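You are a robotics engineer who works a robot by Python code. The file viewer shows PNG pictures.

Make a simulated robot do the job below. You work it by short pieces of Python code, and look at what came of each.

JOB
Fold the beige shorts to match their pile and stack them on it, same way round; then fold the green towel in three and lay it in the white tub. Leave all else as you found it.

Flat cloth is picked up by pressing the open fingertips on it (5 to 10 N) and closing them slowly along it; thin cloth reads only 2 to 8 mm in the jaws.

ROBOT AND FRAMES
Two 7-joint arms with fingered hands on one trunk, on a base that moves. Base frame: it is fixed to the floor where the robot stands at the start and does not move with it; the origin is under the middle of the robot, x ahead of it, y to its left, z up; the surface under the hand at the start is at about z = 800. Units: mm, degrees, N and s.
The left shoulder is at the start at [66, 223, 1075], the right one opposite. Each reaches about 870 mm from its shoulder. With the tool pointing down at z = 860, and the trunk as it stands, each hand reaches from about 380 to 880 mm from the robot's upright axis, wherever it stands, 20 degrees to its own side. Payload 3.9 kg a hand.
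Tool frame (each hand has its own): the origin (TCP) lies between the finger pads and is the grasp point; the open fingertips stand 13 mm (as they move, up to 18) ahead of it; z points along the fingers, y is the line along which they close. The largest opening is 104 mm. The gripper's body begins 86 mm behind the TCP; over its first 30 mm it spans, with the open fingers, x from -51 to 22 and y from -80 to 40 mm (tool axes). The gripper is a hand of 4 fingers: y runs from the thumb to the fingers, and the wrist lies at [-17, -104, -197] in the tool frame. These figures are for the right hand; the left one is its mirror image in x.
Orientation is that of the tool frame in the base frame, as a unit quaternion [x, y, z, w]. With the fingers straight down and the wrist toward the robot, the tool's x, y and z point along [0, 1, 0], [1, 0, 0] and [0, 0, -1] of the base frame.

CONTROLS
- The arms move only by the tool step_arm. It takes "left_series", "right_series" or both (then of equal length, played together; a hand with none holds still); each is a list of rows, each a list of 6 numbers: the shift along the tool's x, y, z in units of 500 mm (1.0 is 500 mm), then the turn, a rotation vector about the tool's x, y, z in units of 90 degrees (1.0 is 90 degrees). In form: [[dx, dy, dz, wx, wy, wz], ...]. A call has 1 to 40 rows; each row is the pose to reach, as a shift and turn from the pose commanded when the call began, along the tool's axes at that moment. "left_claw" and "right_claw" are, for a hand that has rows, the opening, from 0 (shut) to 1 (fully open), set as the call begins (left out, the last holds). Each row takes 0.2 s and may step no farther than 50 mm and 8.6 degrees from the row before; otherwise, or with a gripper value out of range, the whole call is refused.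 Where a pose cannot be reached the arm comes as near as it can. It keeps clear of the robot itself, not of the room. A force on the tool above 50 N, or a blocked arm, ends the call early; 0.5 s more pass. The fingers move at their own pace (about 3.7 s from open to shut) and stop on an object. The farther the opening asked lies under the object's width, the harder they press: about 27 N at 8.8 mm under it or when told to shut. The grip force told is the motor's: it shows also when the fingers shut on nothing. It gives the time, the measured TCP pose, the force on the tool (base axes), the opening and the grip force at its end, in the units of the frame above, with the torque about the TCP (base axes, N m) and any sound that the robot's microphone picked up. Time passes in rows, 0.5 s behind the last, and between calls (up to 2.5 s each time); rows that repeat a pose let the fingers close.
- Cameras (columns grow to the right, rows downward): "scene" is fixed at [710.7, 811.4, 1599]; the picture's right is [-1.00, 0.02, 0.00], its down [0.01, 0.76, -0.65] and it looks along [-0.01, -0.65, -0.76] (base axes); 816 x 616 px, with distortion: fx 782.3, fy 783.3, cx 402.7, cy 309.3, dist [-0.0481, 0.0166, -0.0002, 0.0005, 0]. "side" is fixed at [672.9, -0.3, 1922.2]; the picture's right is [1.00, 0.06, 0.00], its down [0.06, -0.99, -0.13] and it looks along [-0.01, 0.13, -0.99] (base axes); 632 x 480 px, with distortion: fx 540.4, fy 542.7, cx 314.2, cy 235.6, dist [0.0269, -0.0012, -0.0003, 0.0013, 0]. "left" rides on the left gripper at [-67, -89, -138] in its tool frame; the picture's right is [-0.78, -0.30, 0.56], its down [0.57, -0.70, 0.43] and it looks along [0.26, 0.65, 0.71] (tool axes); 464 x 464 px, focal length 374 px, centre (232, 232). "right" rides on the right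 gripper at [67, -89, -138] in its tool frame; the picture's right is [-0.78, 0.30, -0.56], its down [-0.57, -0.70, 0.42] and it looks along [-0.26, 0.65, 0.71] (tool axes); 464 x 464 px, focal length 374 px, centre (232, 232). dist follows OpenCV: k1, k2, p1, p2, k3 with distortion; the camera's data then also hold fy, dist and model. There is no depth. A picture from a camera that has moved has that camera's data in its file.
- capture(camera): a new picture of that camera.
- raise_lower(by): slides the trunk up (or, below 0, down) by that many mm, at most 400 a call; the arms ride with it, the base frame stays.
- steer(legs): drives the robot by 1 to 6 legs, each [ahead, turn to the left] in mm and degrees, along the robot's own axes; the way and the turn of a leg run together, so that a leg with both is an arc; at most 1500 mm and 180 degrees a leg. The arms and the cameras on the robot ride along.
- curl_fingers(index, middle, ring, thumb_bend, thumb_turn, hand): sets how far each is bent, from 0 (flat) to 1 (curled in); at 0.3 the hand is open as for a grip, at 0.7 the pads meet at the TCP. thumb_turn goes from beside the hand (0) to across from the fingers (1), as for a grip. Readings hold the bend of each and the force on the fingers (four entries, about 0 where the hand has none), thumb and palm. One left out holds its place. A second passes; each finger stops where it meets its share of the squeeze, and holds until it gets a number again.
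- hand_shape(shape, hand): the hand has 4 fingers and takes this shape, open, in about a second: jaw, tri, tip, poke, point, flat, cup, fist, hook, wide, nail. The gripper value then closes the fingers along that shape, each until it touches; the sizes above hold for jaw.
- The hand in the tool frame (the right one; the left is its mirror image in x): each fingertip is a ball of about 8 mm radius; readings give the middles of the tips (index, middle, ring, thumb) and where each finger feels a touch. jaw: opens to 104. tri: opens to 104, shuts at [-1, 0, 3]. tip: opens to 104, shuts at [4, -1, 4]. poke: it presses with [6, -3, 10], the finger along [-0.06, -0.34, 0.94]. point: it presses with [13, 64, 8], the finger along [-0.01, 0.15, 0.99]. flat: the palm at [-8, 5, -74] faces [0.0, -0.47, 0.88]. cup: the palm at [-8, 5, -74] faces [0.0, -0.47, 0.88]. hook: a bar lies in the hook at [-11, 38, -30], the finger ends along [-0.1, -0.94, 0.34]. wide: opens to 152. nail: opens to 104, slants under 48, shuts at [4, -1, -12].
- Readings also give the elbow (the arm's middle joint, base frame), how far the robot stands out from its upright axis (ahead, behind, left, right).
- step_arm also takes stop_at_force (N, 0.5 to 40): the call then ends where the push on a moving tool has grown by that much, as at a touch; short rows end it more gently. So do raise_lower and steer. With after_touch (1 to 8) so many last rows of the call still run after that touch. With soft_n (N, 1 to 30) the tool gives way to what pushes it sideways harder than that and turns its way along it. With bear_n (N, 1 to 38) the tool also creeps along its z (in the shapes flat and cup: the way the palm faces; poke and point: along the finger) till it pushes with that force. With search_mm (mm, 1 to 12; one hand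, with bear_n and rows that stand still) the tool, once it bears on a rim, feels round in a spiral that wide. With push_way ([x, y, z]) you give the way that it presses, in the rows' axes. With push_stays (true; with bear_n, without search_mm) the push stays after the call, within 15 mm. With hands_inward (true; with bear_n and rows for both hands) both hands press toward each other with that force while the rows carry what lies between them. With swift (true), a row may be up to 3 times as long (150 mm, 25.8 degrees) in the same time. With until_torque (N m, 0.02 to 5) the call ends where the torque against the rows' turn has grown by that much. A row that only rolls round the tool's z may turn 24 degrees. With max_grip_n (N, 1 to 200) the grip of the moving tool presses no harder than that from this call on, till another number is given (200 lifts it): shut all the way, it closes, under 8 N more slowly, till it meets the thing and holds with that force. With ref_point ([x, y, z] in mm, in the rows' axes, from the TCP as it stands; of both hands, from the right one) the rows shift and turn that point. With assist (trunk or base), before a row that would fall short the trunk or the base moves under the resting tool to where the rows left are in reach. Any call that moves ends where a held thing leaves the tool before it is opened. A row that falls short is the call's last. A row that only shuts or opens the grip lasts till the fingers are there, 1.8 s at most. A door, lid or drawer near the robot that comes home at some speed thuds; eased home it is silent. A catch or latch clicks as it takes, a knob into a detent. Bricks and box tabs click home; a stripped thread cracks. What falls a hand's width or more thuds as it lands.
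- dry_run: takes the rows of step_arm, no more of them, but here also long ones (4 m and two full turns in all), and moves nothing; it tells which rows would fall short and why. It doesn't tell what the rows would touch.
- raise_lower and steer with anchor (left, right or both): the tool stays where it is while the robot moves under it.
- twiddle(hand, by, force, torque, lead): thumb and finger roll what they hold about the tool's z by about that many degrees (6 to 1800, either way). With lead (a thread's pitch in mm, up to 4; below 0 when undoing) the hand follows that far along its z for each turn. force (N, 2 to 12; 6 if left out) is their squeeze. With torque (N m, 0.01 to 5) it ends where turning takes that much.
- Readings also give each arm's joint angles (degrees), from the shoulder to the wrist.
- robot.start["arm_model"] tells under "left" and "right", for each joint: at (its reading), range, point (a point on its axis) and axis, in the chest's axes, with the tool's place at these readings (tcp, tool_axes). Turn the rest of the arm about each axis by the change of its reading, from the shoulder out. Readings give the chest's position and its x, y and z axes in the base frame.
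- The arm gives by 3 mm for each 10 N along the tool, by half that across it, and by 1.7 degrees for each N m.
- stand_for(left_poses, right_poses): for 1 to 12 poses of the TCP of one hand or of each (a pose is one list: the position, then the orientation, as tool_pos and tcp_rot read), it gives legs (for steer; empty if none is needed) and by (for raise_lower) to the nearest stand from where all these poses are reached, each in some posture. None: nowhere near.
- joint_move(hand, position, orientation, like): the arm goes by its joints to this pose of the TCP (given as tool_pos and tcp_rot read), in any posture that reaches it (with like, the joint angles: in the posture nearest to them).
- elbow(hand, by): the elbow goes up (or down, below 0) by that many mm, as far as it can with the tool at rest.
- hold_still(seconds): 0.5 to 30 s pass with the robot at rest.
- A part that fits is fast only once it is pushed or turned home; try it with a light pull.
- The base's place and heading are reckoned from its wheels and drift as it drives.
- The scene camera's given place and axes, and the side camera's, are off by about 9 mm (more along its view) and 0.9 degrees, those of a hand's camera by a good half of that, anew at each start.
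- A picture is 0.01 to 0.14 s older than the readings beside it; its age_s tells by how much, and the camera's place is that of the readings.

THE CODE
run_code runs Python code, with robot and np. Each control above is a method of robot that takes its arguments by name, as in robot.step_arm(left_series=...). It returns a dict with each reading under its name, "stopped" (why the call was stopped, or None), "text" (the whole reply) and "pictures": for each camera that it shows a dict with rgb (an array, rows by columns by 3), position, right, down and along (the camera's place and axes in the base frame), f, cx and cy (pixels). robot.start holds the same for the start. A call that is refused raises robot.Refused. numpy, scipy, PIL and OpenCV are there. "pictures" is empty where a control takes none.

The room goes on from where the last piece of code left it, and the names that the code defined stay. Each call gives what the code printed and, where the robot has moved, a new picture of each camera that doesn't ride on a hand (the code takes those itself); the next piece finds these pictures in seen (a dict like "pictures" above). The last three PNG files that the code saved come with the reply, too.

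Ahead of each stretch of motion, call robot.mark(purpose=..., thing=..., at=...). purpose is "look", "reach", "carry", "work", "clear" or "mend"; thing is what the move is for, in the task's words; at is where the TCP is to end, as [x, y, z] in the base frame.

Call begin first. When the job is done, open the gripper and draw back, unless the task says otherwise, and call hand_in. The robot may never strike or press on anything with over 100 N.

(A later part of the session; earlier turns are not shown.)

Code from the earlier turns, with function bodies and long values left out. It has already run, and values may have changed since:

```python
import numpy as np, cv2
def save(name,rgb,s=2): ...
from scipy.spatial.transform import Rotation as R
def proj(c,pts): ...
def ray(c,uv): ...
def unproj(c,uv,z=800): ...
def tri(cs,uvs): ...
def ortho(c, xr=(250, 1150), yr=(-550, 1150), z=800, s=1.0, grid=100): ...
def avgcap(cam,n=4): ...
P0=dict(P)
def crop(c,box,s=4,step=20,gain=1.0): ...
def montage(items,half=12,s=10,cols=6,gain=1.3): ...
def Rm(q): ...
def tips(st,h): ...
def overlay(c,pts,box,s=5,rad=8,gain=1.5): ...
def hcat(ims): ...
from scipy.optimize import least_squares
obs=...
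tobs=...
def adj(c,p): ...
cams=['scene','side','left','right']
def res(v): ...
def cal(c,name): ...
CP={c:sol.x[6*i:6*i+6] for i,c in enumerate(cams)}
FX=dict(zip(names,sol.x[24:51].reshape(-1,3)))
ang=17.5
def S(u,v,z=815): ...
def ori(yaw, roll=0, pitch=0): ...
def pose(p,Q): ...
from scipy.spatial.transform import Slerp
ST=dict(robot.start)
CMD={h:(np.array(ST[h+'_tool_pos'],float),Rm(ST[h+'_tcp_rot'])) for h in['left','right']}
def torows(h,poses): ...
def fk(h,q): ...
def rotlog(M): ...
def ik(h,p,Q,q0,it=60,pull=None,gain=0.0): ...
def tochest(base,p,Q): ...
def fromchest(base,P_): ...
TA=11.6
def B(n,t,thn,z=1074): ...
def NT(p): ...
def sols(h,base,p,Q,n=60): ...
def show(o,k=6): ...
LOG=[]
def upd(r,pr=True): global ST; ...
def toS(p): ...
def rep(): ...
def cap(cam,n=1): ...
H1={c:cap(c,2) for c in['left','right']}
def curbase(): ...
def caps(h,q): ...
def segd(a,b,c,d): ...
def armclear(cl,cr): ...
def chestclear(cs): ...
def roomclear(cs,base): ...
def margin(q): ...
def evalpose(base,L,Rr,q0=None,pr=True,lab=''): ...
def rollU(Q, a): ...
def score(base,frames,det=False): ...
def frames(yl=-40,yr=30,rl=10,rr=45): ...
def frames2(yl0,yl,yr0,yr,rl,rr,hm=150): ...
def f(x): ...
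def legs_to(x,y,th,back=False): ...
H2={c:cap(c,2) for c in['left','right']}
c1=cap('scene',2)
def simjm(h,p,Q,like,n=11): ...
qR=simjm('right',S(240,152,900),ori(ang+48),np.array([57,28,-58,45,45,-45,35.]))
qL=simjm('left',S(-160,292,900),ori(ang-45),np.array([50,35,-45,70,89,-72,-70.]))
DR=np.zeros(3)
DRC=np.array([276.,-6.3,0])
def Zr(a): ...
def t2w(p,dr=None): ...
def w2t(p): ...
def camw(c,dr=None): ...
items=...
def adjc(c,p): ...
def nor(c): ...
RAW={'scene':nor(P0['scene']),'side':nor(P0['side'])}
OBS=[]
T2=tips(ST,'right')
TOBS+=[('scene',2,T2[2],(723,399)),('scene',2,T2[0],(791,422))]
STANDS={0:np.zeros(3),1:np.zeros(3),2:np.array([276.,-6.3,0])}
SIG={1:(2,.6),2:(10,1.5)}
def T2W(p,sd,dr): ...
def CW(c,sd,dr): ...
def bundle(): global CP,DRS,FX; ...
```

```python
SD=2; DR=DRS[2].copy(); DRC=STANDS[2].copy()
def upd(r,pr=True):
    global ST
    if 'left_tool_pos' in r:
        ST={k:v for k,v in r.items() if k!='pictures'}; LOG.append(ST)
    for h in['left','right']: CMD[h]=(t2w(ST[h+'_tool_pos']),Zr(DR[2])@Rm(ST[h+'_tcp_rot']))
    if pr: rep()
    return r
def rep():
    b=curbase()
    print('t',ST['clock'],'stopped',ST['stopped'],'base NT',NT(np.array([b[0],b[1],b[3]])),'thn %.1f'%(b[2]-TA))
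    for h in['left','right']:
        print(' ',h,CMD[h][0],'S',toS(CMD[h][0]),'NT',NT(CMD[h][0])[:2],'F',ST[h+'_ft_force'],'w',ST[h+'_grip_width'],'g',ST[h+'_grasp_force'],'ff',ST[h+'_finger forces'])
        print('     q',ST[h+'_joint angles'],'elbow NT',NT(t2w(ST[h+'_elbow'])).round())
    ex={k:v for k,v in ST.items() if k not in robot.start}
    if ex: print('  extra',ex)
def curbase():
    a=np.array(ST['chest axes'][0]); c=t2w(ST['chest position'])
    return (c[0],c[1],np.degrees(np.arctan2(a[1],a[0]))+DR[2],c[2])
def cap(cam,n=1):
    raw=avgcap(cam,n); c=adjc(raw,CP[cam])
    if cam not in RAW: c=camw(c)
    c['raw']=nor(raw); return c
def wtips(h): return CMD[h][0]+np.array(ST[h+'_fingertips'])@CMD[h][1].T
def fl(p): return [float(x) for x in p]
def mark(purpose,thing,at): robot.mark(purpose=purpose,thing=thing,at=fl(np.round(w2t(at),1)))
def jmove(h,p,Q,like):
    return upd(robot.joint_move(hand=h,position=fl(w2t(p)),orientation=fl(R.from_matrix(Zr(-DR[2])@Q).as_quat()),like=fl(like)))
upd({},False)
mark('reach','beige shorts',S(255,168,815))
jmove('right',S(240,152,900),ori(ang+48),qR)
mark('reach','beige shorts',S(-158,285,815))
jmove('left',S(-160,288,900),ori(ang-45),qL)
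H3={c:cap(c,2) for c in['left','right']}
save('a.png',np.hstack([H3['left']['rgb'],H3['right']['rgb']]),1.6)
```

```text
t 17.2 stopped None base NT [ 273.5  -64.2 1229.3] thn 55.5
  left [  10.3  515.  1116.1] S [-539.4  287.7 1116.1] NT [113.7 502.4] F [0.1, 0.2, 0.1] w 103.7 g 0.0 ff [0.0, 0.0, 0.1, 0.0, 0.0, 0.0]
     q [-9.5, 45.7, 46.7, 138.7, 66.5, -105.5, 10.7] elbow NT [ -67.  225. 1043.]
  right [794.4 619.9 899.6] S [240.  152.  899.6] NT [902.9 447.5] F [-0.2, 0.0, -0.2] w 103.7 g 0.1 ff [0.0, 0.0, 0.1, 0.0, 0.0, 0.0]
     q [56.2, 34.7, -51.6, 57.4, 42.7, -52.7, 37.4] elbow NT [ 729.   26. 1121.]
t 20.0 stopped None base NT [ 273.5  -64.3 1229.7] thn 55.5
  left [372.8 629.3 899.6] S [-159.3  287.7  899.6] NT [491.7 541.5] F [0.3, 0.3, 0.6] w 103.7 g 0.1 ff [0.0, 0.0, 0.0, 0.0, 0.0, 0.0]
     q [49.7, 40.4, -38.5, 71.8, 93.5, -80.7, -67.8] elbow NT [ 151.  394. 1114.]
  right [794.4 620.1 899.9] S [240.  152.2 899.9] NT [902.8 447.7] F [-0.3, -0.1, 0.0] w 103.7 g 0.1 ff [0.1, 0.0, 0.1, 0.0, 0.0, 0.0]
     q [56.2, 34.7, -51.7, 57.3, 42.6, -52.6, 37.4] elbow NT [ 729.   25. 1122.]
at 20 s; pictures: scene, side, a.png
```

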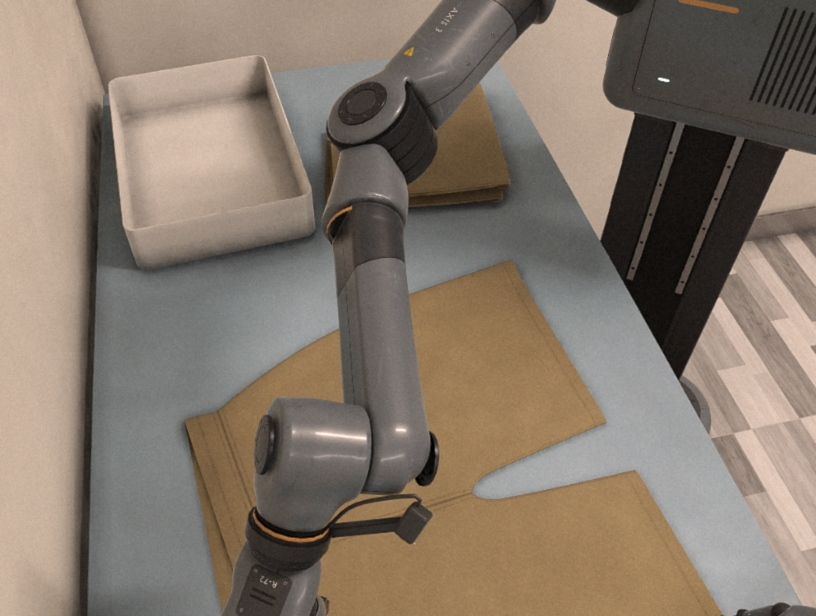

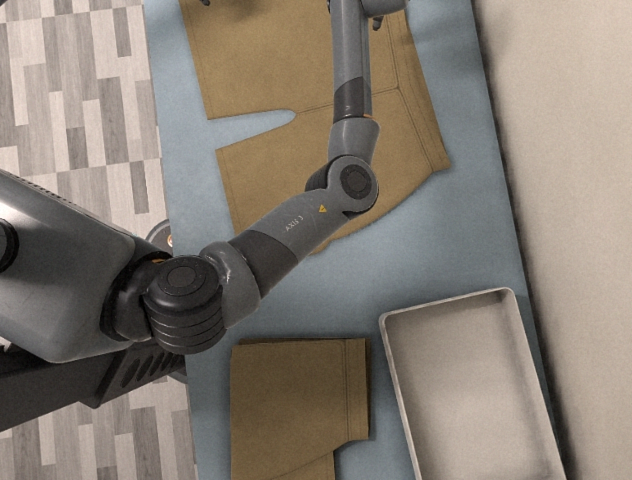

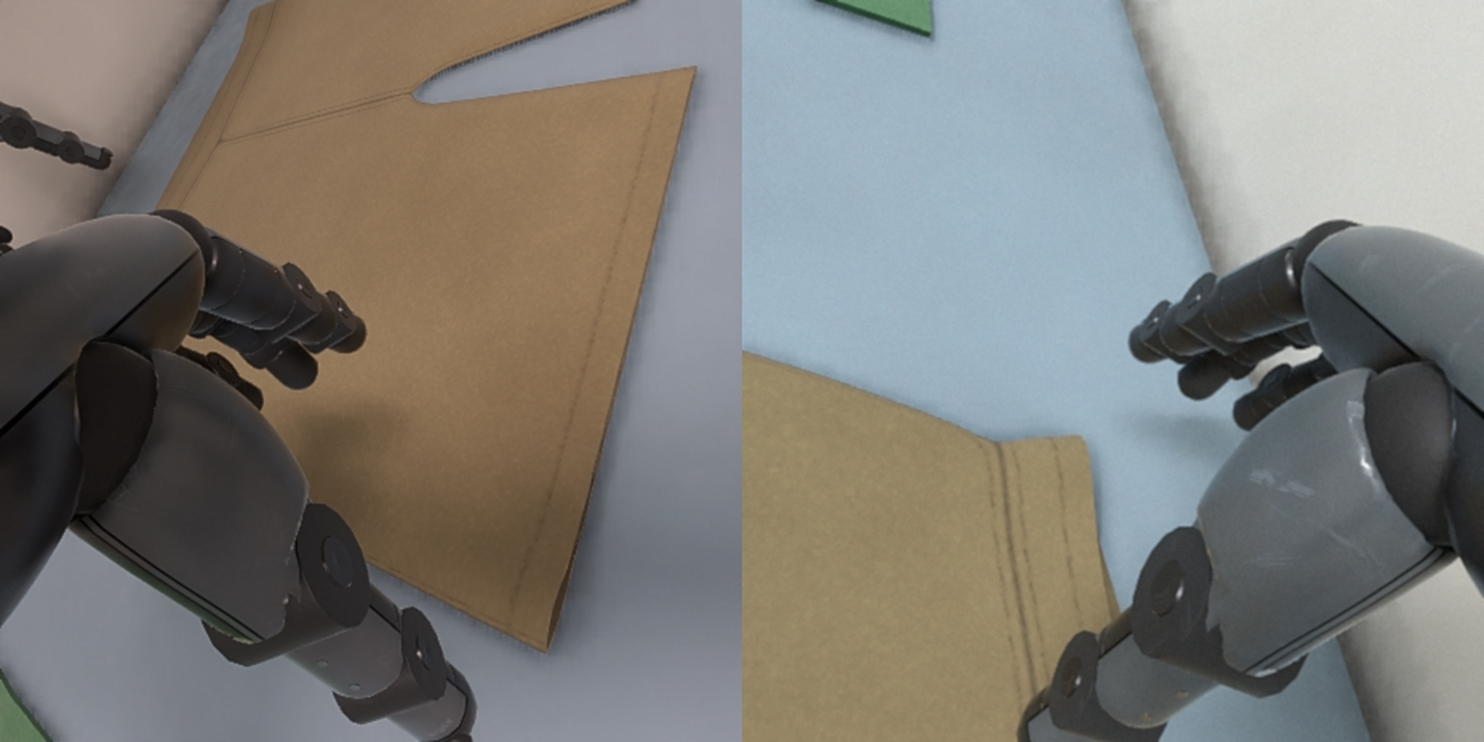

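```python
from scipy.interpolate import CubicSpline, PchipInterpolator
print('hem',toS(unproj(H3['left'],(342,407.5),803)),'E',toS(unproj(H3['left'],(435,41),803)),'C',toS(unproj(H3['left'],(257,58),803)))
print('waist',toS(unproj(H3['right'],(213.5,272.5),804)),toS(unproj(H3['right'],(160,276),804)),'tbr',toS(unproj(H3['right'],(119,21),804)))
def path(h,wps,n,ease=True,ts=None,kind='pchip'):
    # smooth path from the present pose through waypoints (p,Q); n rows
    pts=[CMD[h]]+list(wps); Pp=np.array([p for p,Q in pts])
    if ts is None:
        d=np.linalg.norm(np.diff(Pp,axis=0),axis=1)+np.array([np.degrees(np.linalg.norm(rotlog(pts[i+1][1]@pts[i][1].T))) for i in range(len(pts)-1)])*2+1e-3
        ts=np.r_[0,np.cumsum(d)]/d.sum()
    else: ts=np.r_[0,ts]
    s=np.arange(1,n+1)/n
    if ease:
        a=.22; vm=1/(1-a); s=np.where(s<a,vm*s*s/(2*a),np.where(s>1-a,1-vm*(1-s)**2/(2*a),vm*(s-a/2)))
    s=np.clip(s,0,1)
    f=(PchipInterpolator if kind=='pchip' else (lambda t,y:CubicSpline(t,y,bc_type='natural')))(ts,Pp)
    Qs=Slerp(ts,R.from_matrix([Q for p,Q in pts]))(s).as_matrix()
    return list(zip(f(s),Qs))
def steps(h,poses):
    P_=[CMD[h]]+list(poses)
    return max(np.linalg.norm(P_[i+1][0]-P_[i][0]) for i in range(len(poses))),max(np.degrees(np.linalg.norm(rotlog(P_[i+1][1]@P_[i][1].T))) for i in range(len(poses)))
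def ser(L,Rr):
    k={}
    if L is not None: k['left_series']=torows('left',L)
    if Rr is not None: k['right_series']=torows('right',Rr)
    return k
def dry(L=None,Rr=None):
    t=robot.dry_run(**ser(L,Rr))['text']; print('\n'.join(l for l in t.split('\n') if 'fingertips at the last' not in l)); return 'every row is in reach' in t
def go(L=None,Rr=None,lc=None,rc=None,pr=True,**kw):
    k=ser(L,Rr)
    if lc is not None: k['left_claw']=lc
    if rc is not None: k['right_claw']=rc
    return upd(robot.step_arm(**k,**kw),pr)
def foldposes(s):
    # s 0..1: inner pinch points swing over the centre seam
    out=[]
    for u0,v0,y0,y1,rl,hh in[(-135,270,-45,-70,0,165),(232,146,48,38,40,115)]:
        th=np.pi*s
        out.append((S(u0,v0*np.cos(th),816+10*s+hh*np.sin(th)),rollU(ori(ang+y0+(y1-y0)*s),rl*s*s)))
    return out
F=[foldposes(s) for s in np.linspace(0,1,21)]
dry([(S(-158,286,816),ori(ang-45))]+[f[0] for f in F],[(S(257,168,816),ori(ang+48))]+[f[1] for f in F])
```

```text
hem [[-188.1  315.7  803. ]] E [[-189.    37.8  803. ]] C [[ -3.2   5.  803. ]]
waist [[301.3 196.1 804. ]] [[255.4 199.2 804. ]] tbr [[282.1 456.8 804. ]]
right hand would fall short: row 1 (row 1: the arm is stretched; short by 11.0 mm and 0.0 degrees; another posture of the arm reaches the last pose; with assist the robot looks for a place from which the rows are in reach)
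at 20 s; pictures: scene, side
```

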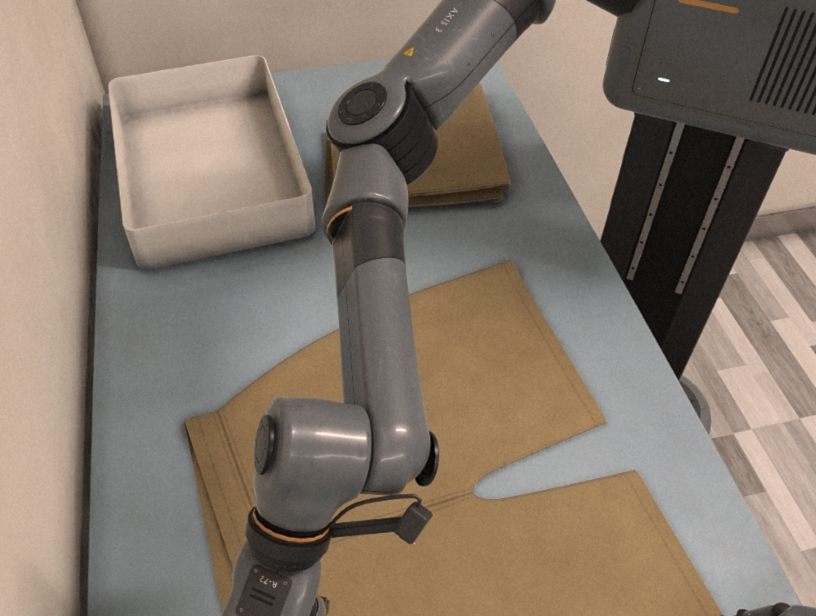

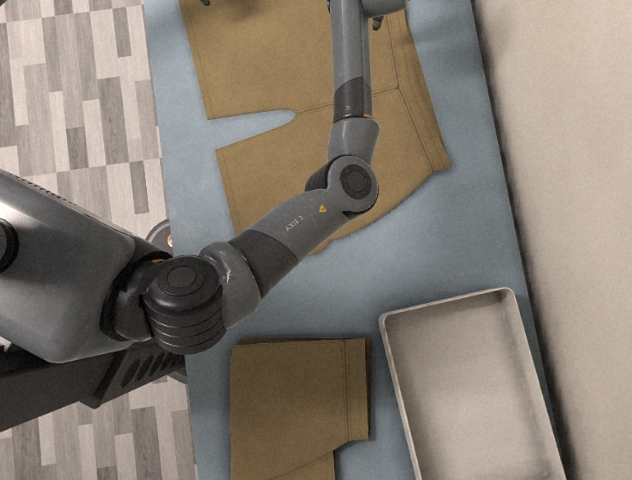

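```python
def up(ps,dz): return [(p+[0,0,dz],Q) for p,Q in ps]
for dz in(35,55,75):
    print(dz); dry(up([(S(-158,286,812),ori(ang-45))]+[f[0] for f in F],dz),up([(S(266,173,810),ori(ang+46))]+[f[1] for f in F],dz))
b=curbase()
for dz in (45,60):
  for s in(0,.3,.5,.65,.8,1): evalpose((b[0],b[1],b[2],b[3]-dz),*foldposes(s),lab='%d %.2f'%(dz,s))
```

```text
35
right hand would fall short: row 1 (row 1: the arm is stretched; short by 10.0 mm and 0.0 degrees; another posture of the arm reaches the last pose; with assist the robot looks for a place from which the rows are in reach)
55
every row is in reach
75
every row is in reach
45 0.00 l err 0/0 m 37 [ 49  34 -39  67  89 -78 -69] chest 108 table 114 wall 589 elb [ 176  383 1050]
45 0.00 r err 0/0 m 54 [ 53  33 -52  56  40 -49  39] chest 105 table 114 wall 197 elb [ 721   22 1060]
45 0.00    arm-arm 223
45 0.30 l err 0/0 m 31 [ 50  43 -37 100  94 -84 -47] chest 125 table 250 wall 571 elb [ 141  398 1075]
45 0.30 r err 0/0 m 53 [ 44  49 -41  85  39 -62  44] chest 134 table 206 wall 193 elb [ 761  -60 1068]
45 0.30    arm-arm 193
45 0.50 l err 0/0 m 23 [ 52  40 -44 121  91 -79 -27] chest 119 table 284 wall 549 elb [ 161  398 1077]
45 0.50 r err 0/0 m 41 [ 24  57 -23 103  39 -61  44] chest 152 table 197 wall 185 elb [ 755 -156 1047]
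45 0.50    arm-arm 164
45 0.65 l err 0/0 m 16 [ 57  31 -57 128  80 -73 -13] chest 103 table 268 wall 533 elb [ 210  386 1071]
45 0.65 r err 0/0 m 33 [  5  47  -3 111  37 -60  34] chest 144 table 142 wall 178 elb [ 702 -207  992]
45 0.65    arm-arm 142
45 0.80 l err 0/0 m 19 [ 58  20 -71 125  67 -67  -6] chest 72 table 219 wall 519 elb [ 259  356 1050]
45 0.80 r err 0/0 m 30 [ -7  38   8 114  41 -50  23] chest 128 table 108 wall 172 elb [ 642 -241  958]
45 0.80    arm-arm 105
45 1.00 l err 0/0 m 30 [ 53  12 -84 114  59 -60 -12] chest 44 table 124 wall 508 elb [ 274  318 1013]
45 1.00 r err 0/0 m 38 [-16  38   8 106  61 -26   9] chest 127 table 59 wall 169 elb [ 615 -279  962]
45 1.00    arm-arm 105
60 0.00 l err 0/0 m 36 [ 49  35 -39  69  89 -79 -68] chest 110 table 114 wall 589 elb [ 173  385 1039]
60 0.00 r err 0/0 m 56 [ 54  34 -52  58  40 -51  39] chest 108 table 114 wall 197 elb [ 726   19 1049]
60 0.00    arm-arm 223
60 0.30 l err 0/0 m 29 [ 51  43 -36 100  95 -86 -46] chest 125 table 250 wall 571 elb [ 143  400 1065]
60 0.30 r err 0/0 m 52 [ 45  49 -40  86  41 -63  44] chest 135 table 206 wall 193 elb [ 764  -60 1060]
60 0.30    arm-arm 193
60 0.50 l err 0/0 m 23 [ 54  40 -43 121  92 -81 -26] chest 119 table 284 wall 549 elb [ 164  399 1067]
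60 0.50 r err 0/0 m 40 [ 25  58 -22 104  40 -63  44] chest 154 table 189 wall 185 elb [ 758 -155 1039]
60 0.50    arm-arm 164
60 0.65 l err 0/0 m 16 [ 58  31 -56 128  82 -74 -12] chest 103 table 260 wall 533 elb [ 214  388 1061]
60 0.65 r err 0/0 m 32 [  6  48  -2 112  38 -62  34] chest 145 table 130 wall 178 elb [ 705 -205  980]
60 0.65    arm-arm 143
60 0.80 l err 0/0 m 18 [ 59  20 -70 126  69 -69  -5] chest 72 table 219 wall 519 elb [ 263  358 1041]
60 0.80 r err 0/0 m 29 [ -6  38  10 115  41 -53  23] chest 128 table 93 wall 172 elb [ 645 -239  943]
60 0.80    arm-arm 105
60 1.00 l err 0/0 m 28 [ 54  12 -83 116  60 -61 -10] chest 42 table 124 wall 508 elb [ 277  321 1003]
60 1.00 r err 0/0 m 36 [-16  36  10 108  60 -29  10] chest 123 table 59 wall 169 elb [ 610 -275  942]
60 1.00    arm-arm 100
at 20 s; pictures: scene, side
```

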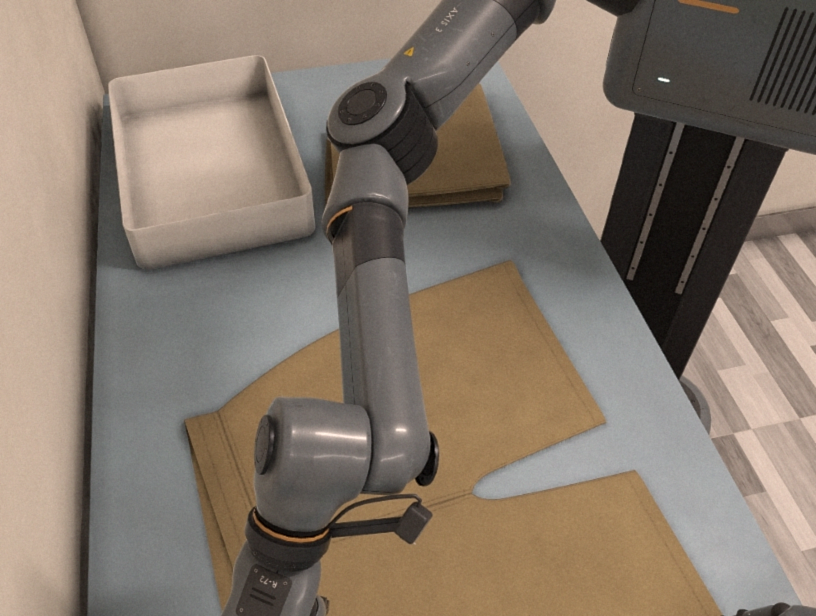

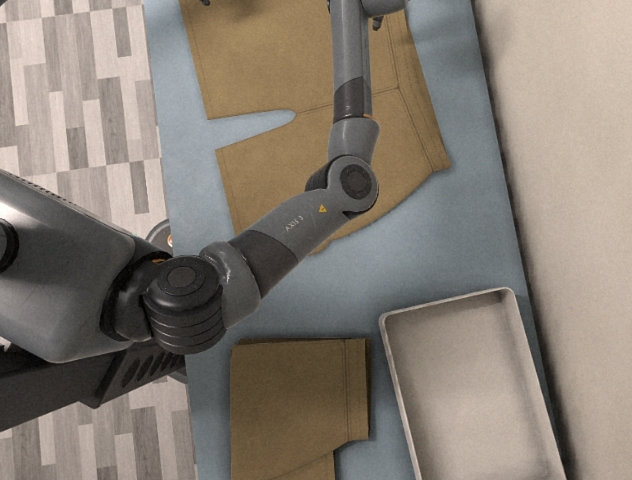

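```python
mark('reach','beige shorts',S(255,157,820))
upd(robot.raise_lower(by=-60),False)
QL0=ori(ang-45); QR0=ori(ang+46)
go(path('left',[(S(-152,280.5,830),QL0)],8),path('right',[(S(255.5,157,830),QR0)],8),lc=.53,rc=.53)
print(ST['left_fingertips'],ST['right_fingertips'])
H4={c:cap(c,2) for c in['left','right']}
save('a.png',np.hstack([H4['left']['rgb'],H4['right']['rgb']]),1.6)
for h in['left','right']: print(toS(wtips(h)))
```

```text
t 23.4 stopped None base NT [ 273.6  -64.4 1170.6] thn 55.5
  left [381.9 624.4 828.7] S [-152.   280.4  828.7] NT [499.7 534.9] F [0.1, 0.3, 0.3] w 54.7 g 0.2 ff [0.0, 0.1, 0.0, 0.0, 0.1, 0.1]
     q [49.3, 39.0, -39.3, 71.3, 92.5, -79.4, -67.8] elbow NT [ 156.  392. 1049.]
  right [807.5 629.5 829.5] S [255.3 157.2 829.5] NT [917.6 454.2] F [0.2, 0.0, 0.2] w 54.5 g 0.1 ff [0.1, 0.0, 0.1, 0.1, 0.1, 0.0]
     q [58.8, 30.8, -52.5, 47.8, 44.0, -49.5, 35.5] elbow NT [ 717.   46. 1067.]
  extra {"left joints allow a turn about the tool's z of": [40.0, -230.0], "right joints allow a turn about the tool's z of": [40.0, -20.0]}
[[-10.4, 35.4, 4.4], [11.1, 34.6, 3.8], [33.3, 36.4, 0.1], [-0.3, -36.6, 2.8]] [[10.4, 35.1, 3.9], [-10.8, 35.3, 4.7], [-33.3, 35.3, -0.5], [-0.3, -36.5, 2.5]]
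[[-134.4  248.   824.3]
 [-119.7  263.7  824.9]
 [-102.7  278.1  828.6]
 [-178.1  306.1  825.9]]
[[272.1 189.8 825.6]
 [287.5 175.2 824.8]
 [303.8 159.7 829.9]
 [230.3 130.7 827. ]]
at 23 s; pictures: scene, side, a.png
```

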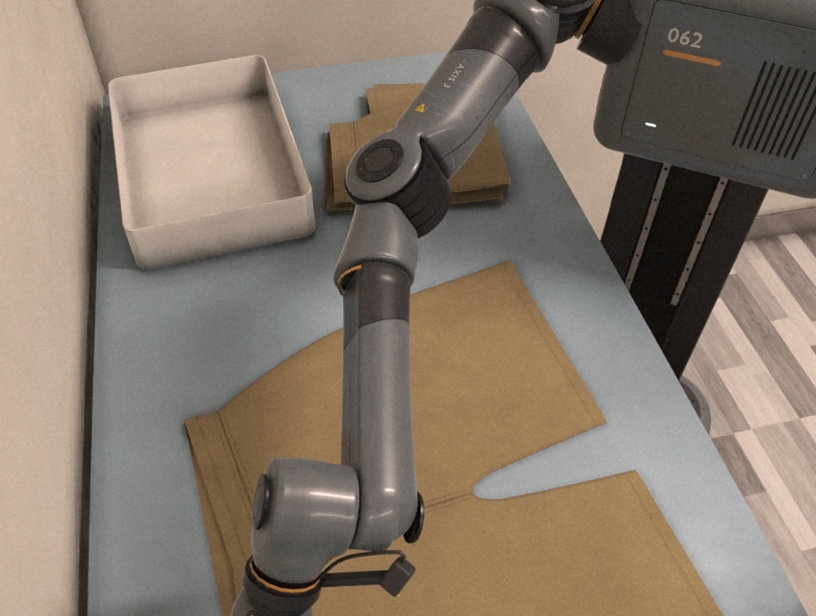

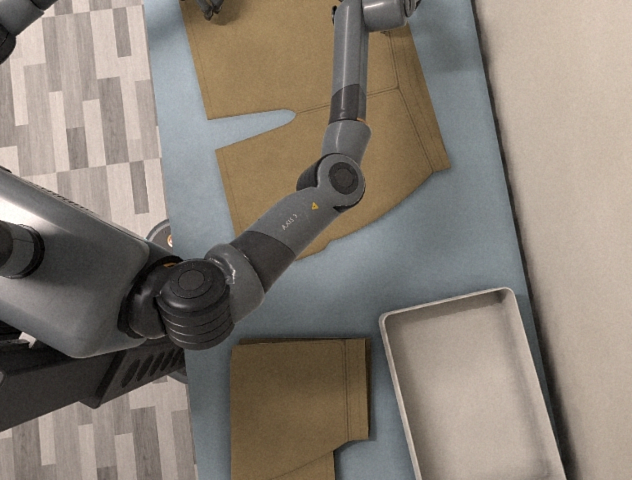

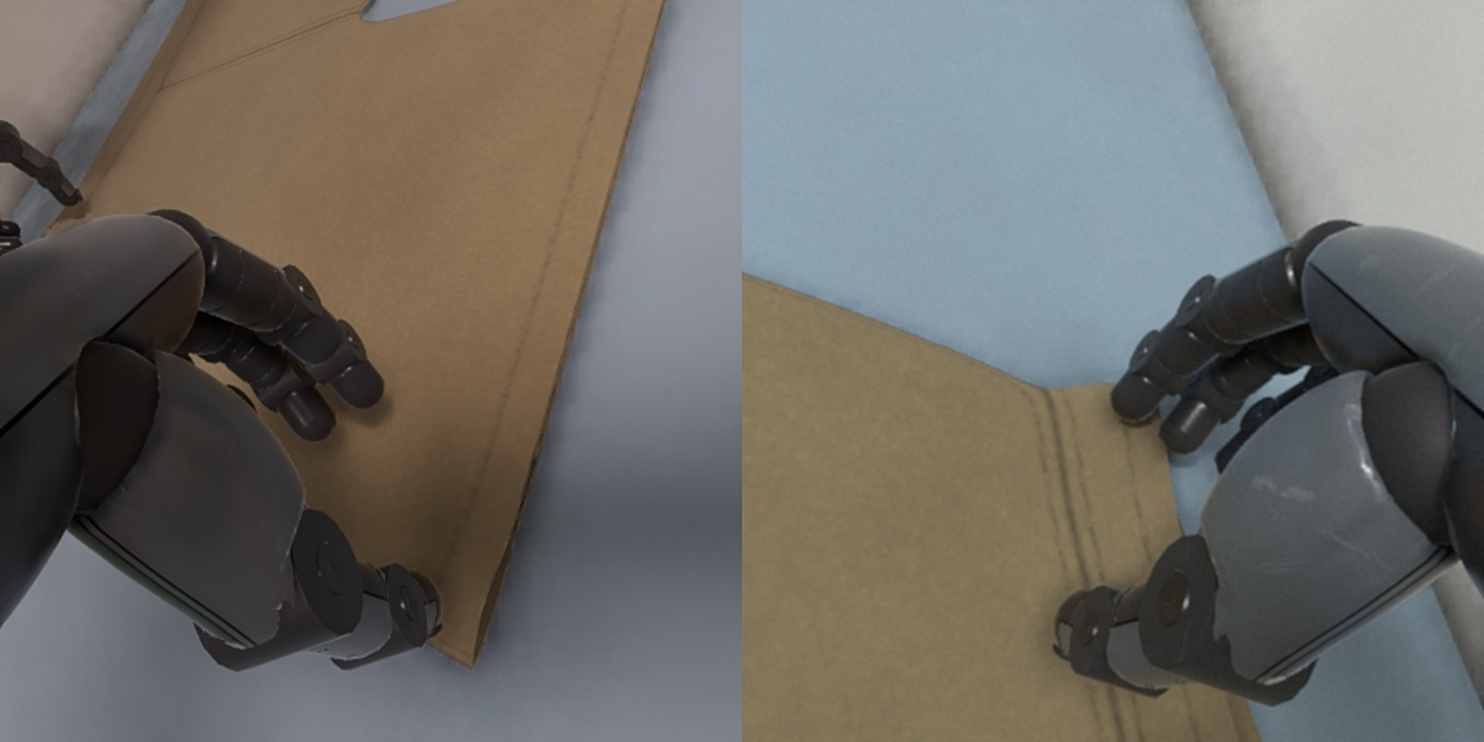

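```python
X,e=tri([H3['left'],H4['left']],[(342,407.5),(295,417)]); print('hem',toS(X),e)
X,e=tri([H3['right'],H4['right']],[(160,276),(188,243)]); print('wb',toS(X),e)
print(toS(unproj(H4['right'],[(245,235),(269,300),(278,334)],805)))
QL0=ori(ang-45,0,-1.0); QR0=ori(ang+46,0,-1.3)
L=path('left',[(S(-151.5,280,822),QL0)],4); Rr=path('right',[(S(254.5,156.5,822),QR0)],4)
go(L+[L[-1]]*6,Rr+[Rr[-1]]*6,bear_n=7)
print(ST['text'][:600])
print(ST['left_fingertips'],ST['right_fingertips'])
for h in['left','right']: print(toS(wtips(h)))
H5={c:cap(c,2) for c in['left','right']}
save('a.png',np.hstack([H5['left']['rgb'],H5['right']['rgb']]),1.6)
```

```text
hem [-188.9  315.5  805.7] [0.07665924025821282, 0.07665924025824457]
wb [256.6 200.4 801.4] [0.5155565798783606, 0.5155565798784874]
[[295.4 200.4 805. ]
 [295.1 159.1 805. ]
 [292.4 139.8 805. ]]
t 25.9 stopped None base NT [ 272.3  -65.7 1170.8] thn 55.5
  left [382.3 624.2 813.8] S [-151.7  280.1  813.8] NT [500.1 534.6] F [-0.9, -0.5, 6.0] w 54.3 g 0.1 ff [0.0, 0.0, 0.0, 0.1, 0.0, 0.0]
     q [48.6, 37.7, -39.2, 68.8, 92.5, -78.2, -70.2] elbow NT [ 160.  388. 1043.]
  right [806.6 629.  817.5] S [254.3 157.  817.5] NT [916.6 454. ] F [0.8, 2.0, 8.4] w 56.4 g 0.0 ff [0.0, 0.0, 0.0, 0.0, 0.1, 0.0]
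     q [57.7, 29.9, -52.9, 46.9, 41.8, -47.1, 37.2] elbow NT [ 713.   46. 1060.]
  extra {'left_mean force': [-0.9, -0.82, 6.92], 'right_mean force': [0.88, 1.14, 7.37], "left joints allow a turn about the tool's z of": [40.0, -220.0], "right joints allow a turn about the tool's z of": [40.0, -20.0]}
clock: 25.9
left_tool_pos: [362.4, 628.0, 813.8]
left_tcp_rot: [0.849, 0.528, 0.008, 0.006]
left_ft_force: [-0.9, -0.5, 6.0]
left_mean force: [-0.9, -0.82, 6.92]
left_torque: [-0.04, 0.05, -0.05]
left_grip_width: 54.3
left_grasp_force: 0.1
left_shape: jaw
left_bend: [0.49, 0.49, 0.49, 0.5, 1.0]
left_finger forces: [0.0, 0.0, 0.0, 0.1, 0.0, 0.0]
left_fingertips: [[-10.4, 35.4, 4.4], [11.1, 34.6, 3.8], [33.3, 36.4, 0.1], [0.4, -35.3, 1.9]]
left_joint angles: [48.6, 37.7, -39.2, 68.8, 92.5, -78.2, -70.2]
left_elbow: [64.1, 409.1, 1043.0]
right_tool_pos: [786.4, 642.5, 817.5]
right_tcp_rot: [0.221
[[-10.4, 35.4, 4.4], [11.1, 34.6, 3.8], [33.3, 36.4, 0.1], [0.4, -35.3, 1.9]] [[10.4, 35.1, 3.9], [-10.8, 35.3, 4.7], [-33.3, 35.3, -0.5], [-0.3, -36.5, 2.5]]
[[-134.   247.6  810. ]
 [-119.4  263.4  810.7]
 [-102.4  277.8  814.6]
 [-176.3  305.3  811.2]]
[[271.5 189.5 814.4]
 [286.8 174.8 813.6]
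 [302.8 159.  818.8]
 [229.  130.8 814.2]]
at 26 s; pictures: scene, side, a.png
```

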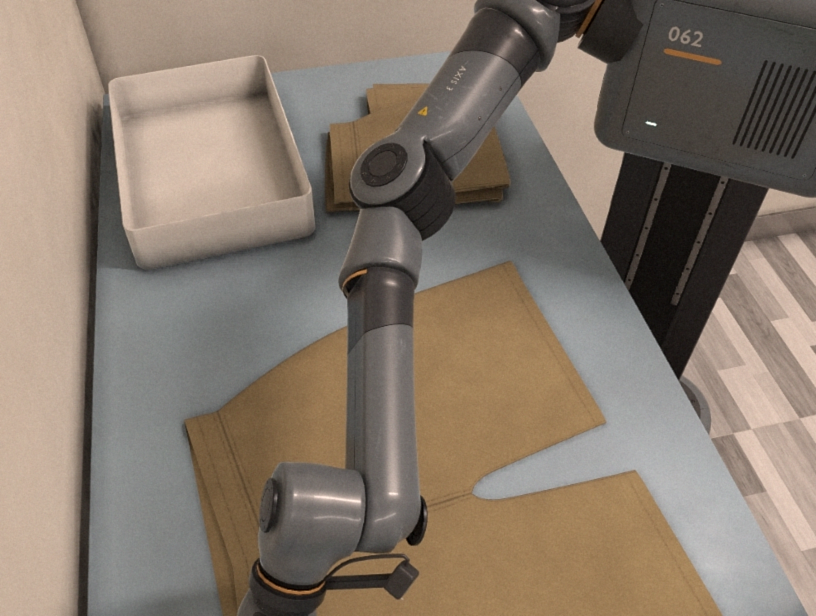

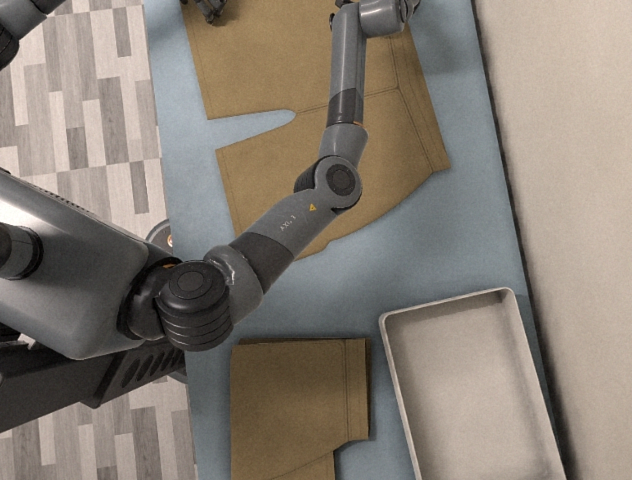

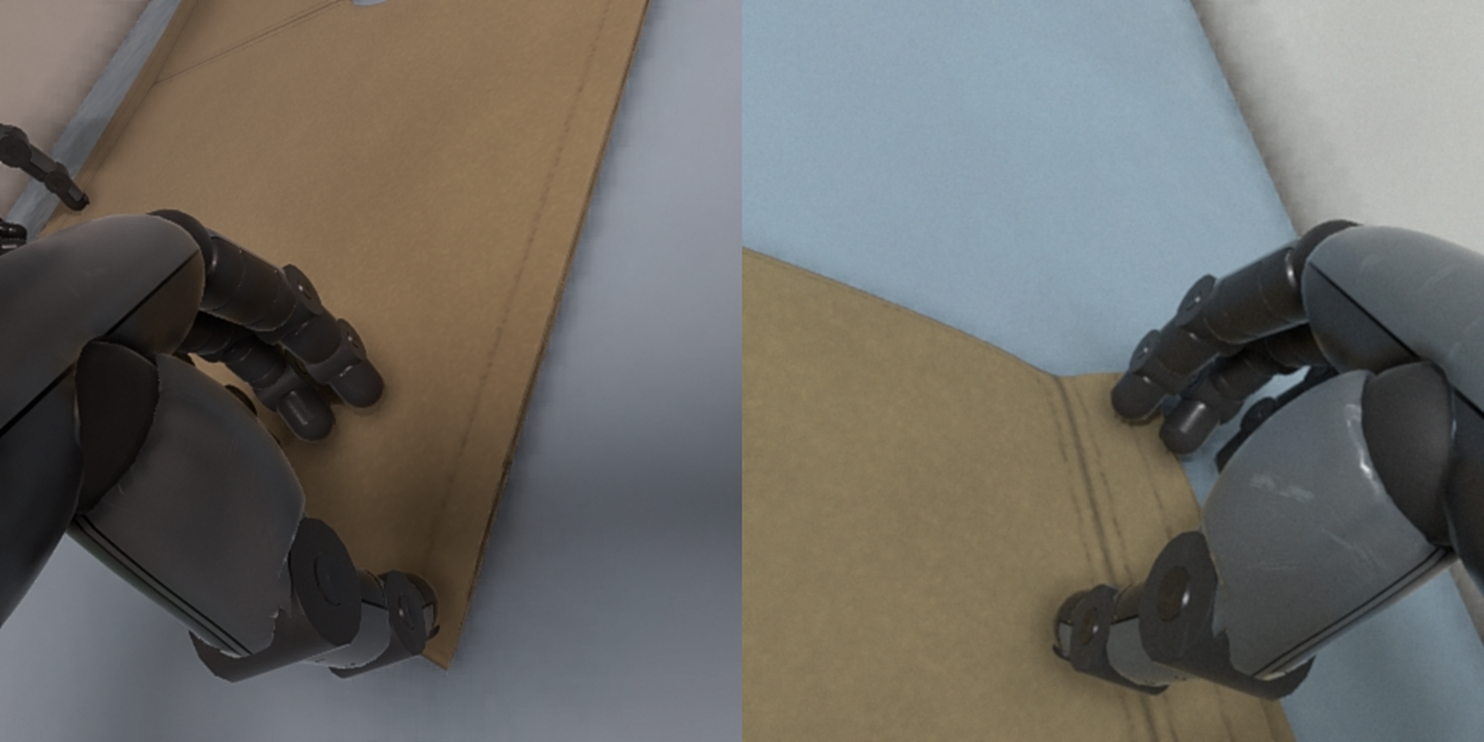

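```python
def pinchrows(h,shift,n=10,tot=14):
    p,Q=CMD[h]; y=Q[:,1].copy(); y[2]=0; y/=np.linalg.norm(y)
    return [(p+y*shift*min(1,(i+1)/n),Q) for i in range(tot)]
mark('reach','beige shorts',S(238,140,817))
go(pinchrows('left',22),pinchrows('right',-22),lc=0,rc=0,bear_n=7)
print(ST['left_fingertips'],ST['right_fingertips'])
H6={c:cap(c,2) for c in['left','right']}
save('a.png',np.hstack([H6['left']['rgb'],H6['right']['rgb']]),1.6)
```

```text
t 29.3 stopped None base NT [ 272.5  -66.  1170.9] thn 55.5
  left [403.2 612.9 814.5] S [-135.3  262.9  814.5] NT [518.2 519.3] F [1.9, -0.8, 8.0] w 0.0 g 27.1 ff [0.0, 0.0, 0.0, 0.0, 0.0, 0.0]
     q [48.6, 36.2, -39.8, 70.3, 91.4, -77.1, -67.9] elbow NT [ 167.  386. 1040.]
  right [796.4 609.5 817.6] S [238.8 141.5 817.6] NT [902.7 436.9] F [-0.7, 0.3, 6.0] w 0.0 g 27.2 ff [0.1, 0.0, 0.0, 0.0, 0.0, 0.0]
     q [52.7, 34.6, -51.6, 58.5, 37.7, -50.5, 42.1] elbow NT [ 726.   16. 1048.]
  extra {'left_mean force': [2.03, -0.63, 7.04], 'right_mean force': [-0.54, 0.49, 7.01], "left joints allow a turn about the tool's z of": [40.0, -220.0], "right joints allow a turn about the tool's z of": [50.0, -40.0]}
[[-7.1, 3.7, 5.2], [11.2, 4.8, 4.7], [30.5, 1.4, 0.4], [0.8, -12.6, 4.7]] [[6.6, 3.4, 3.8], [-10.5, 4.7, 4.6], [-28.6, 0.2, 0.4], [0.0, -13.6, 4.7]]
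at 29 s; pictures: scene, side, a.png
```

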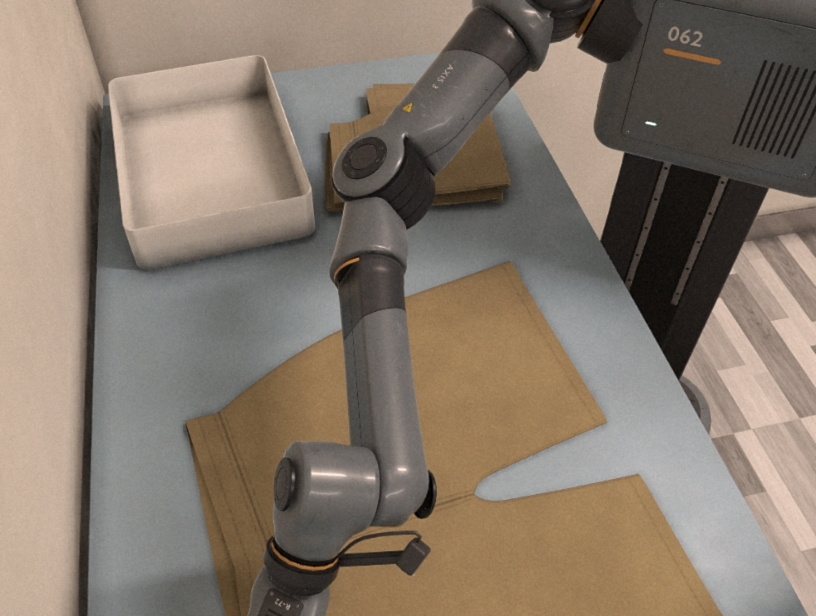

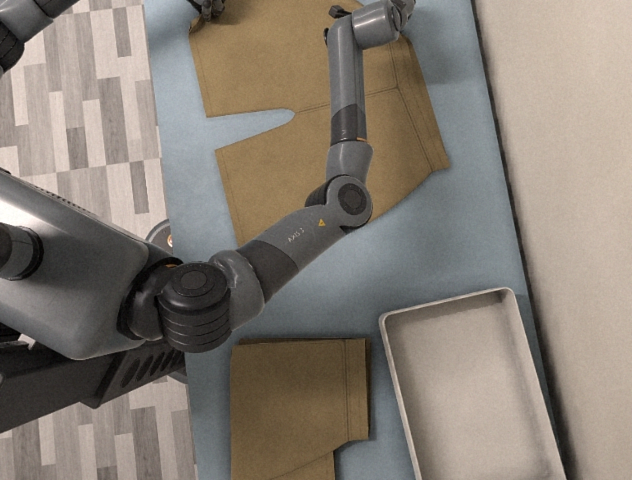

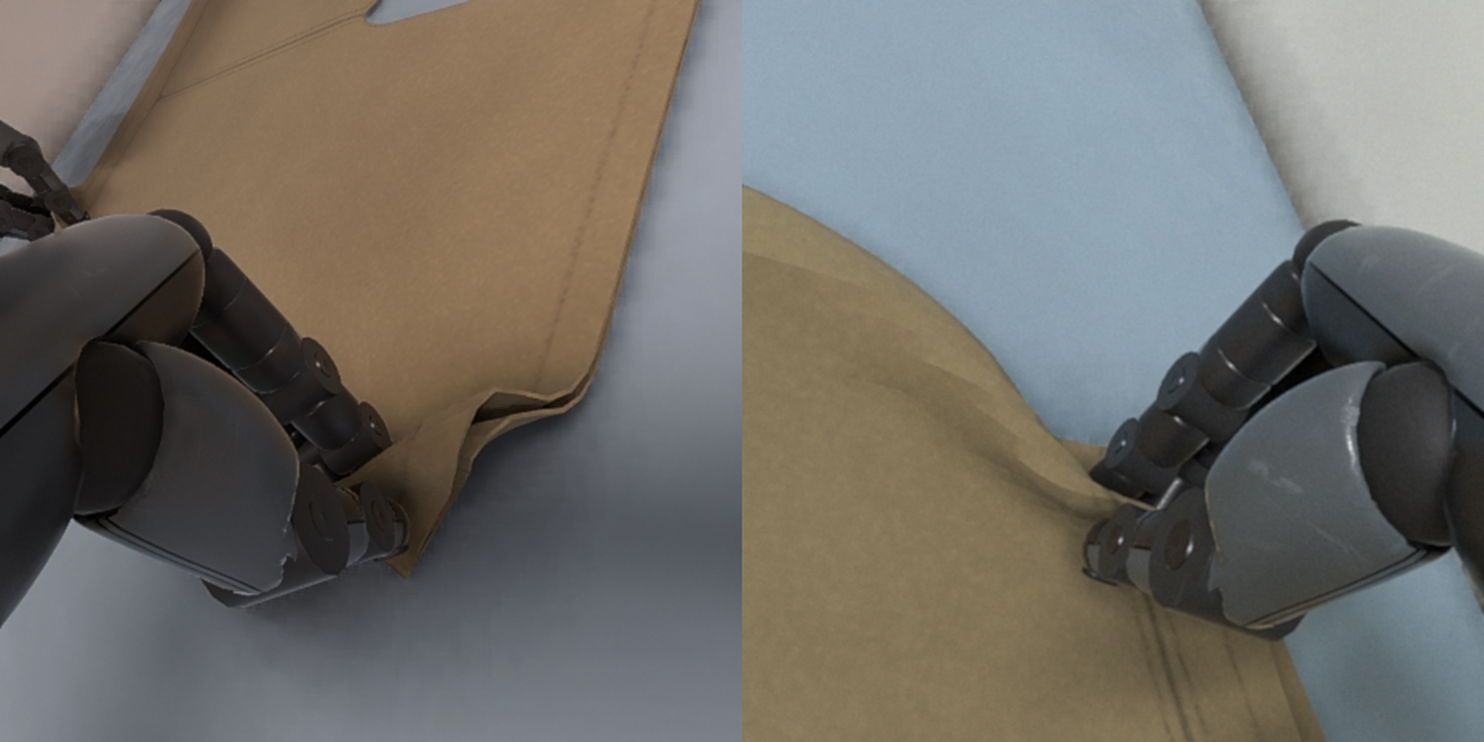

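```python
def foldposes(s):
    out=[]
    for u0,v0,y0,y1,rl,hh,z0,pt in[(-134,262,-45,-68,0,232,815,-1),(238,141,46,38,38,120,818,-1.3)]:
        th=np.pi*s
        out.append((S(u0,v0*np.cos(th),z0+12*s+hh*np.sin(th)),rollU(ori(ang+y0+(y1-y0)*s,0,pt*(1-s)),rl*s*s)))
    return out
F=[foldposes(s) for s in np.linspace(0.04,1,25)]
ok=dry([f[0] for f in F],[f[1] for f in F])
for s in(.3,.5,.65,.8): evalpose(curbase(),*foldposes(s),lab='%.2f'%s)
def eased(a,b,n,acc=.22):
    s=np.arange(1,n+1)/n; vm=1/(1-acc)
    return a+(b-a)*np.where(s<acc,vm*s*s/(2*acc),np.where(s>1-acc,1-vm*(1-s)**2/(2*acc),vm*(s-acc/2)))
if ok:
    mark('work','beige shorts',S(238,-141,830))
    F=[foldposes(s) for s in eased(0,.22,11)]
    go([f[0] for f in F],[f[1] for f in F])
    H7={c:cap(c,2) for c in['left','right']}
    save('a.png',np.hstack([H7['left']['rgb'],H7['right']['rgb']]),1.6)
```

```text
every row is in reach
0.30 l err 0/0 m 26 [ 54  43 -32 101  98 -89 -42] chest 126 table 304 wall 571 elb [ 150  404 1083]
0.30 r err 0/0 m 51 [ 45  49 -40  85  40 -64  45] chest 135 table 212 wall 189 elb [ 763  -62 1062]
0.30    arm-arm 190
0.50 l err 0/0 m 24 [ 59  39 -36 120  97 -86 -21] chest 119 table 303 wall 550 elb [ 181  404 1091]
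0.50 r err 0/0 m 41 [ 27  58 -23 103  40 -63  45] chest 154 table 194 wall 181 elb [ 760 -152 1044]
0.50    arm-arm 162
0.65 l err 0/0 m 16 [ 62  30 -48 128  88 -79  -8] chest 104 table 273 wall 534 elb [ 227  391 1084]
0.65 r err 0/0 m 33 [  8  49  -3 111  38 -62  36] chest 147 table 138 wall 174 elb [ 712 -201  988]
0.65    arm-arm 145
0.80 l err 0/0 m 16 [ 62  21 -65 128  73 -71  -2] chest 77 table 232 wall 521 elb [ 267  363 1058]
0.80 r err 0/0 m 30 [ -4  39   9 114  40 -54  25] chest 131 table 99 wall 168 elb [ 655 -234  949]
0.80    arm-arm 110
t 32.1 stopped None base NT [ 273.7  -64.1 1170.9] thn 55.5
  left [423.6 557.4 960.9] S [-132.5  203.9  960.9] NT [527.  460.8] F [1.0, -0.2, -0.2] w 0.0 g 27.1 ff [0.0, 0.0, 0.1, 0.0, 0.0, 0.1]
     q [53.1, 42.5, -34.0, 91.3, 96.3, -87.8, -49.7] elbow NT [ 152.  403. 1075.]
  right [806.8 578.  891.6] S [239.2 108.3 891.6] NT [906.5 403.9] F [-0.4, -0.3, -0.5] w 0.0 g 27.2 ff [0.0, 0.0, 0.1, 0.0, 0.0, 0.0]
     q [49.2, 45.1, -44.8, 77.1, 39.6, -61.0, 44.2] elbow NT [ 756.  -32. 1062.]
  extra {"left joints allow a turn about the tool's z of": [130.0, -200.0], "right joints allow a turn about the tool's z of": [80.0, -70.0]}
at 33 s; pictures: scene, side, a.png
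```

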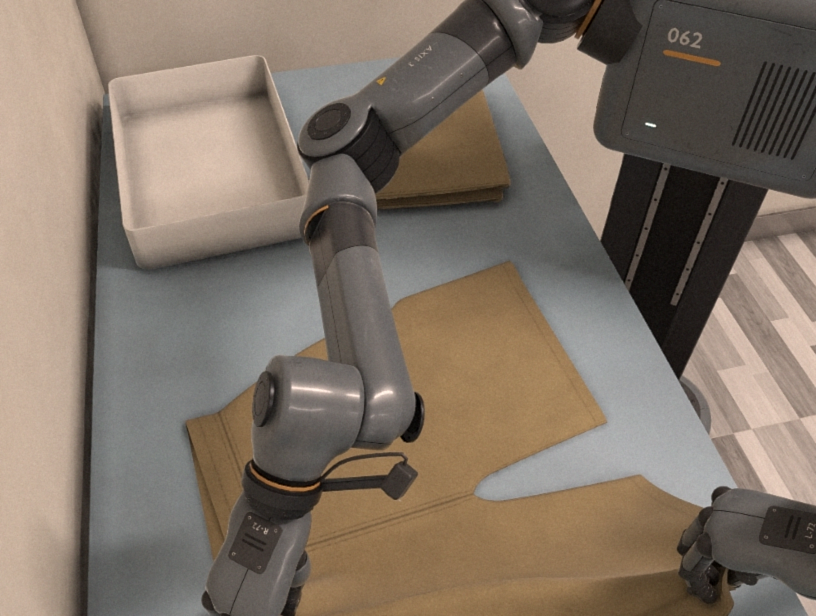

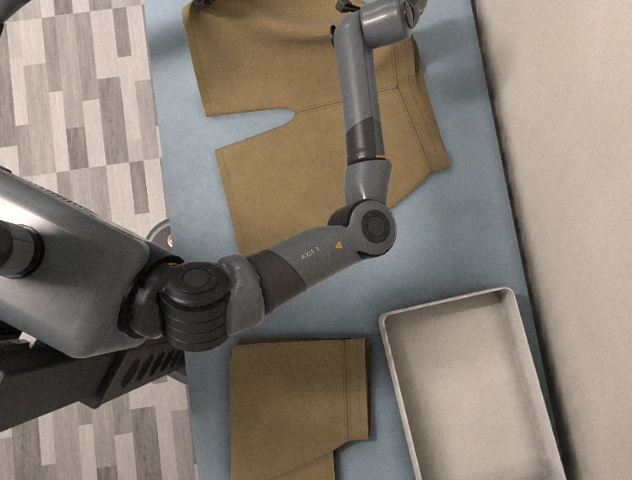

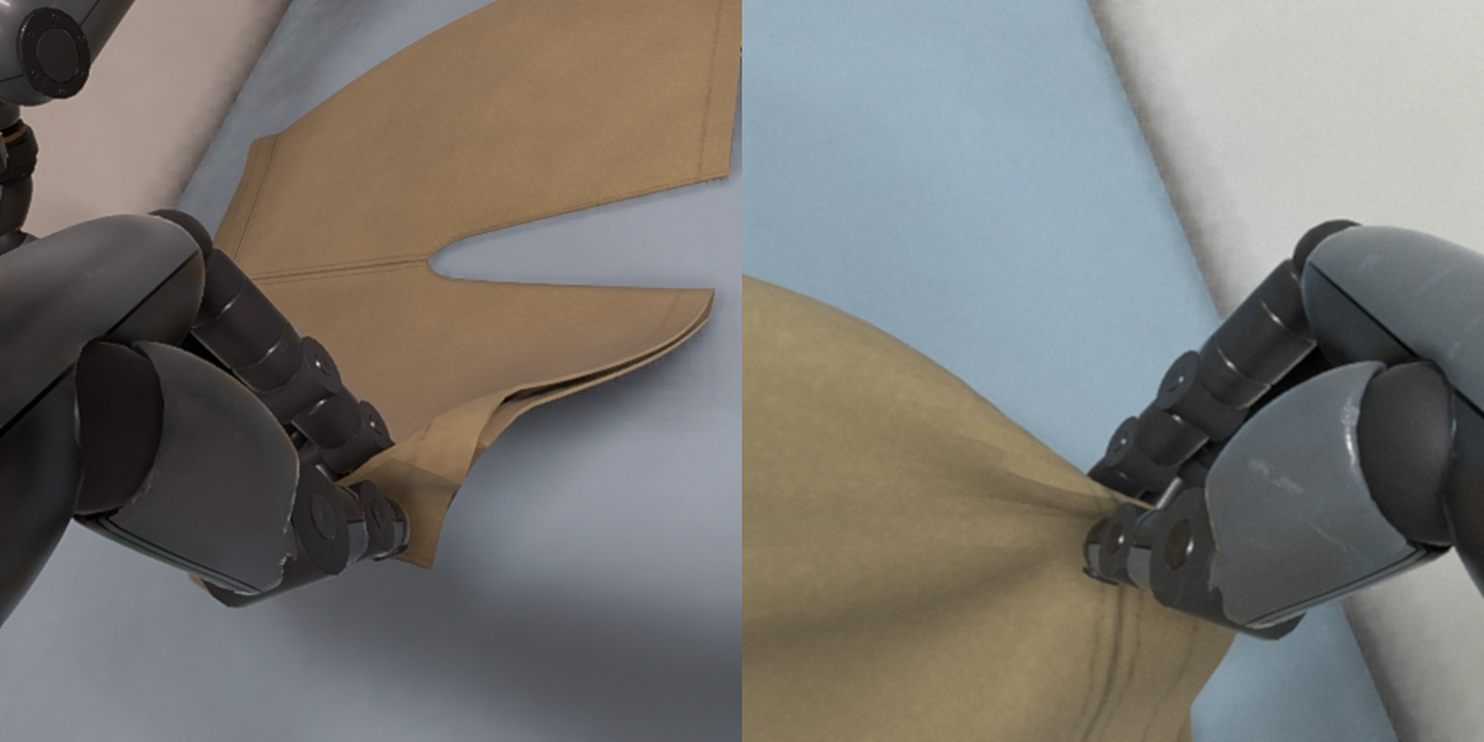

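```python
F=[foldposes(s) for s in eased(.22,.76,22)]
go([f[0] for f in F],[f[1] for f in F])
def look(gain=1.0):
    global HH
    HH={c:cap(c,2) for c in['left','right','scene','side']}
    save('a.png',np.clip(np.hstack([HH['left']['rgb'],HH['right']['rgb']])*gain,0,255),1.6)
    return HH
H8=look()
```

```text
t 37.5 stopped None base NT [ 273.7  -64.2 1170.4] thn 55.5
  left [540.2 179.7 981.5] S [-134.9 -191.4  981.5] NT [565.3  67.4] F [0.7, 0.9, -0.3] w 0.0 g 27.4 ff [0.1, 0.1, 0.0, 0.0, 0.0, 0.1]
     q [61.6, 22.3, -60.0, 128.9, 75.9, -74.7, -2.4] elbow NT [ 261.  370. 1061.]
  right [868.8 375.3 908.8] S [ 237.4 -103.7  908.8] NT [926.6 192.9] F [-0.8, 0.1, -0.3] w 0.0 g 27.6 ff [0.0, 0.1, 0.1, 0.1, 0.1, 0.0]
     q [-5.8, 75.2, -10.2, 114.2, 41.3, -33.4, 57.0] elbow NT [ 733. -282. 1089.]
  extra {"left joints allow a turn about the tool's z of": [180.0, -70.0], "right joints allow a turn about the tool's z of": [130.0, -20.0]}
at 38 s; pictures: scene, side, a.png
```

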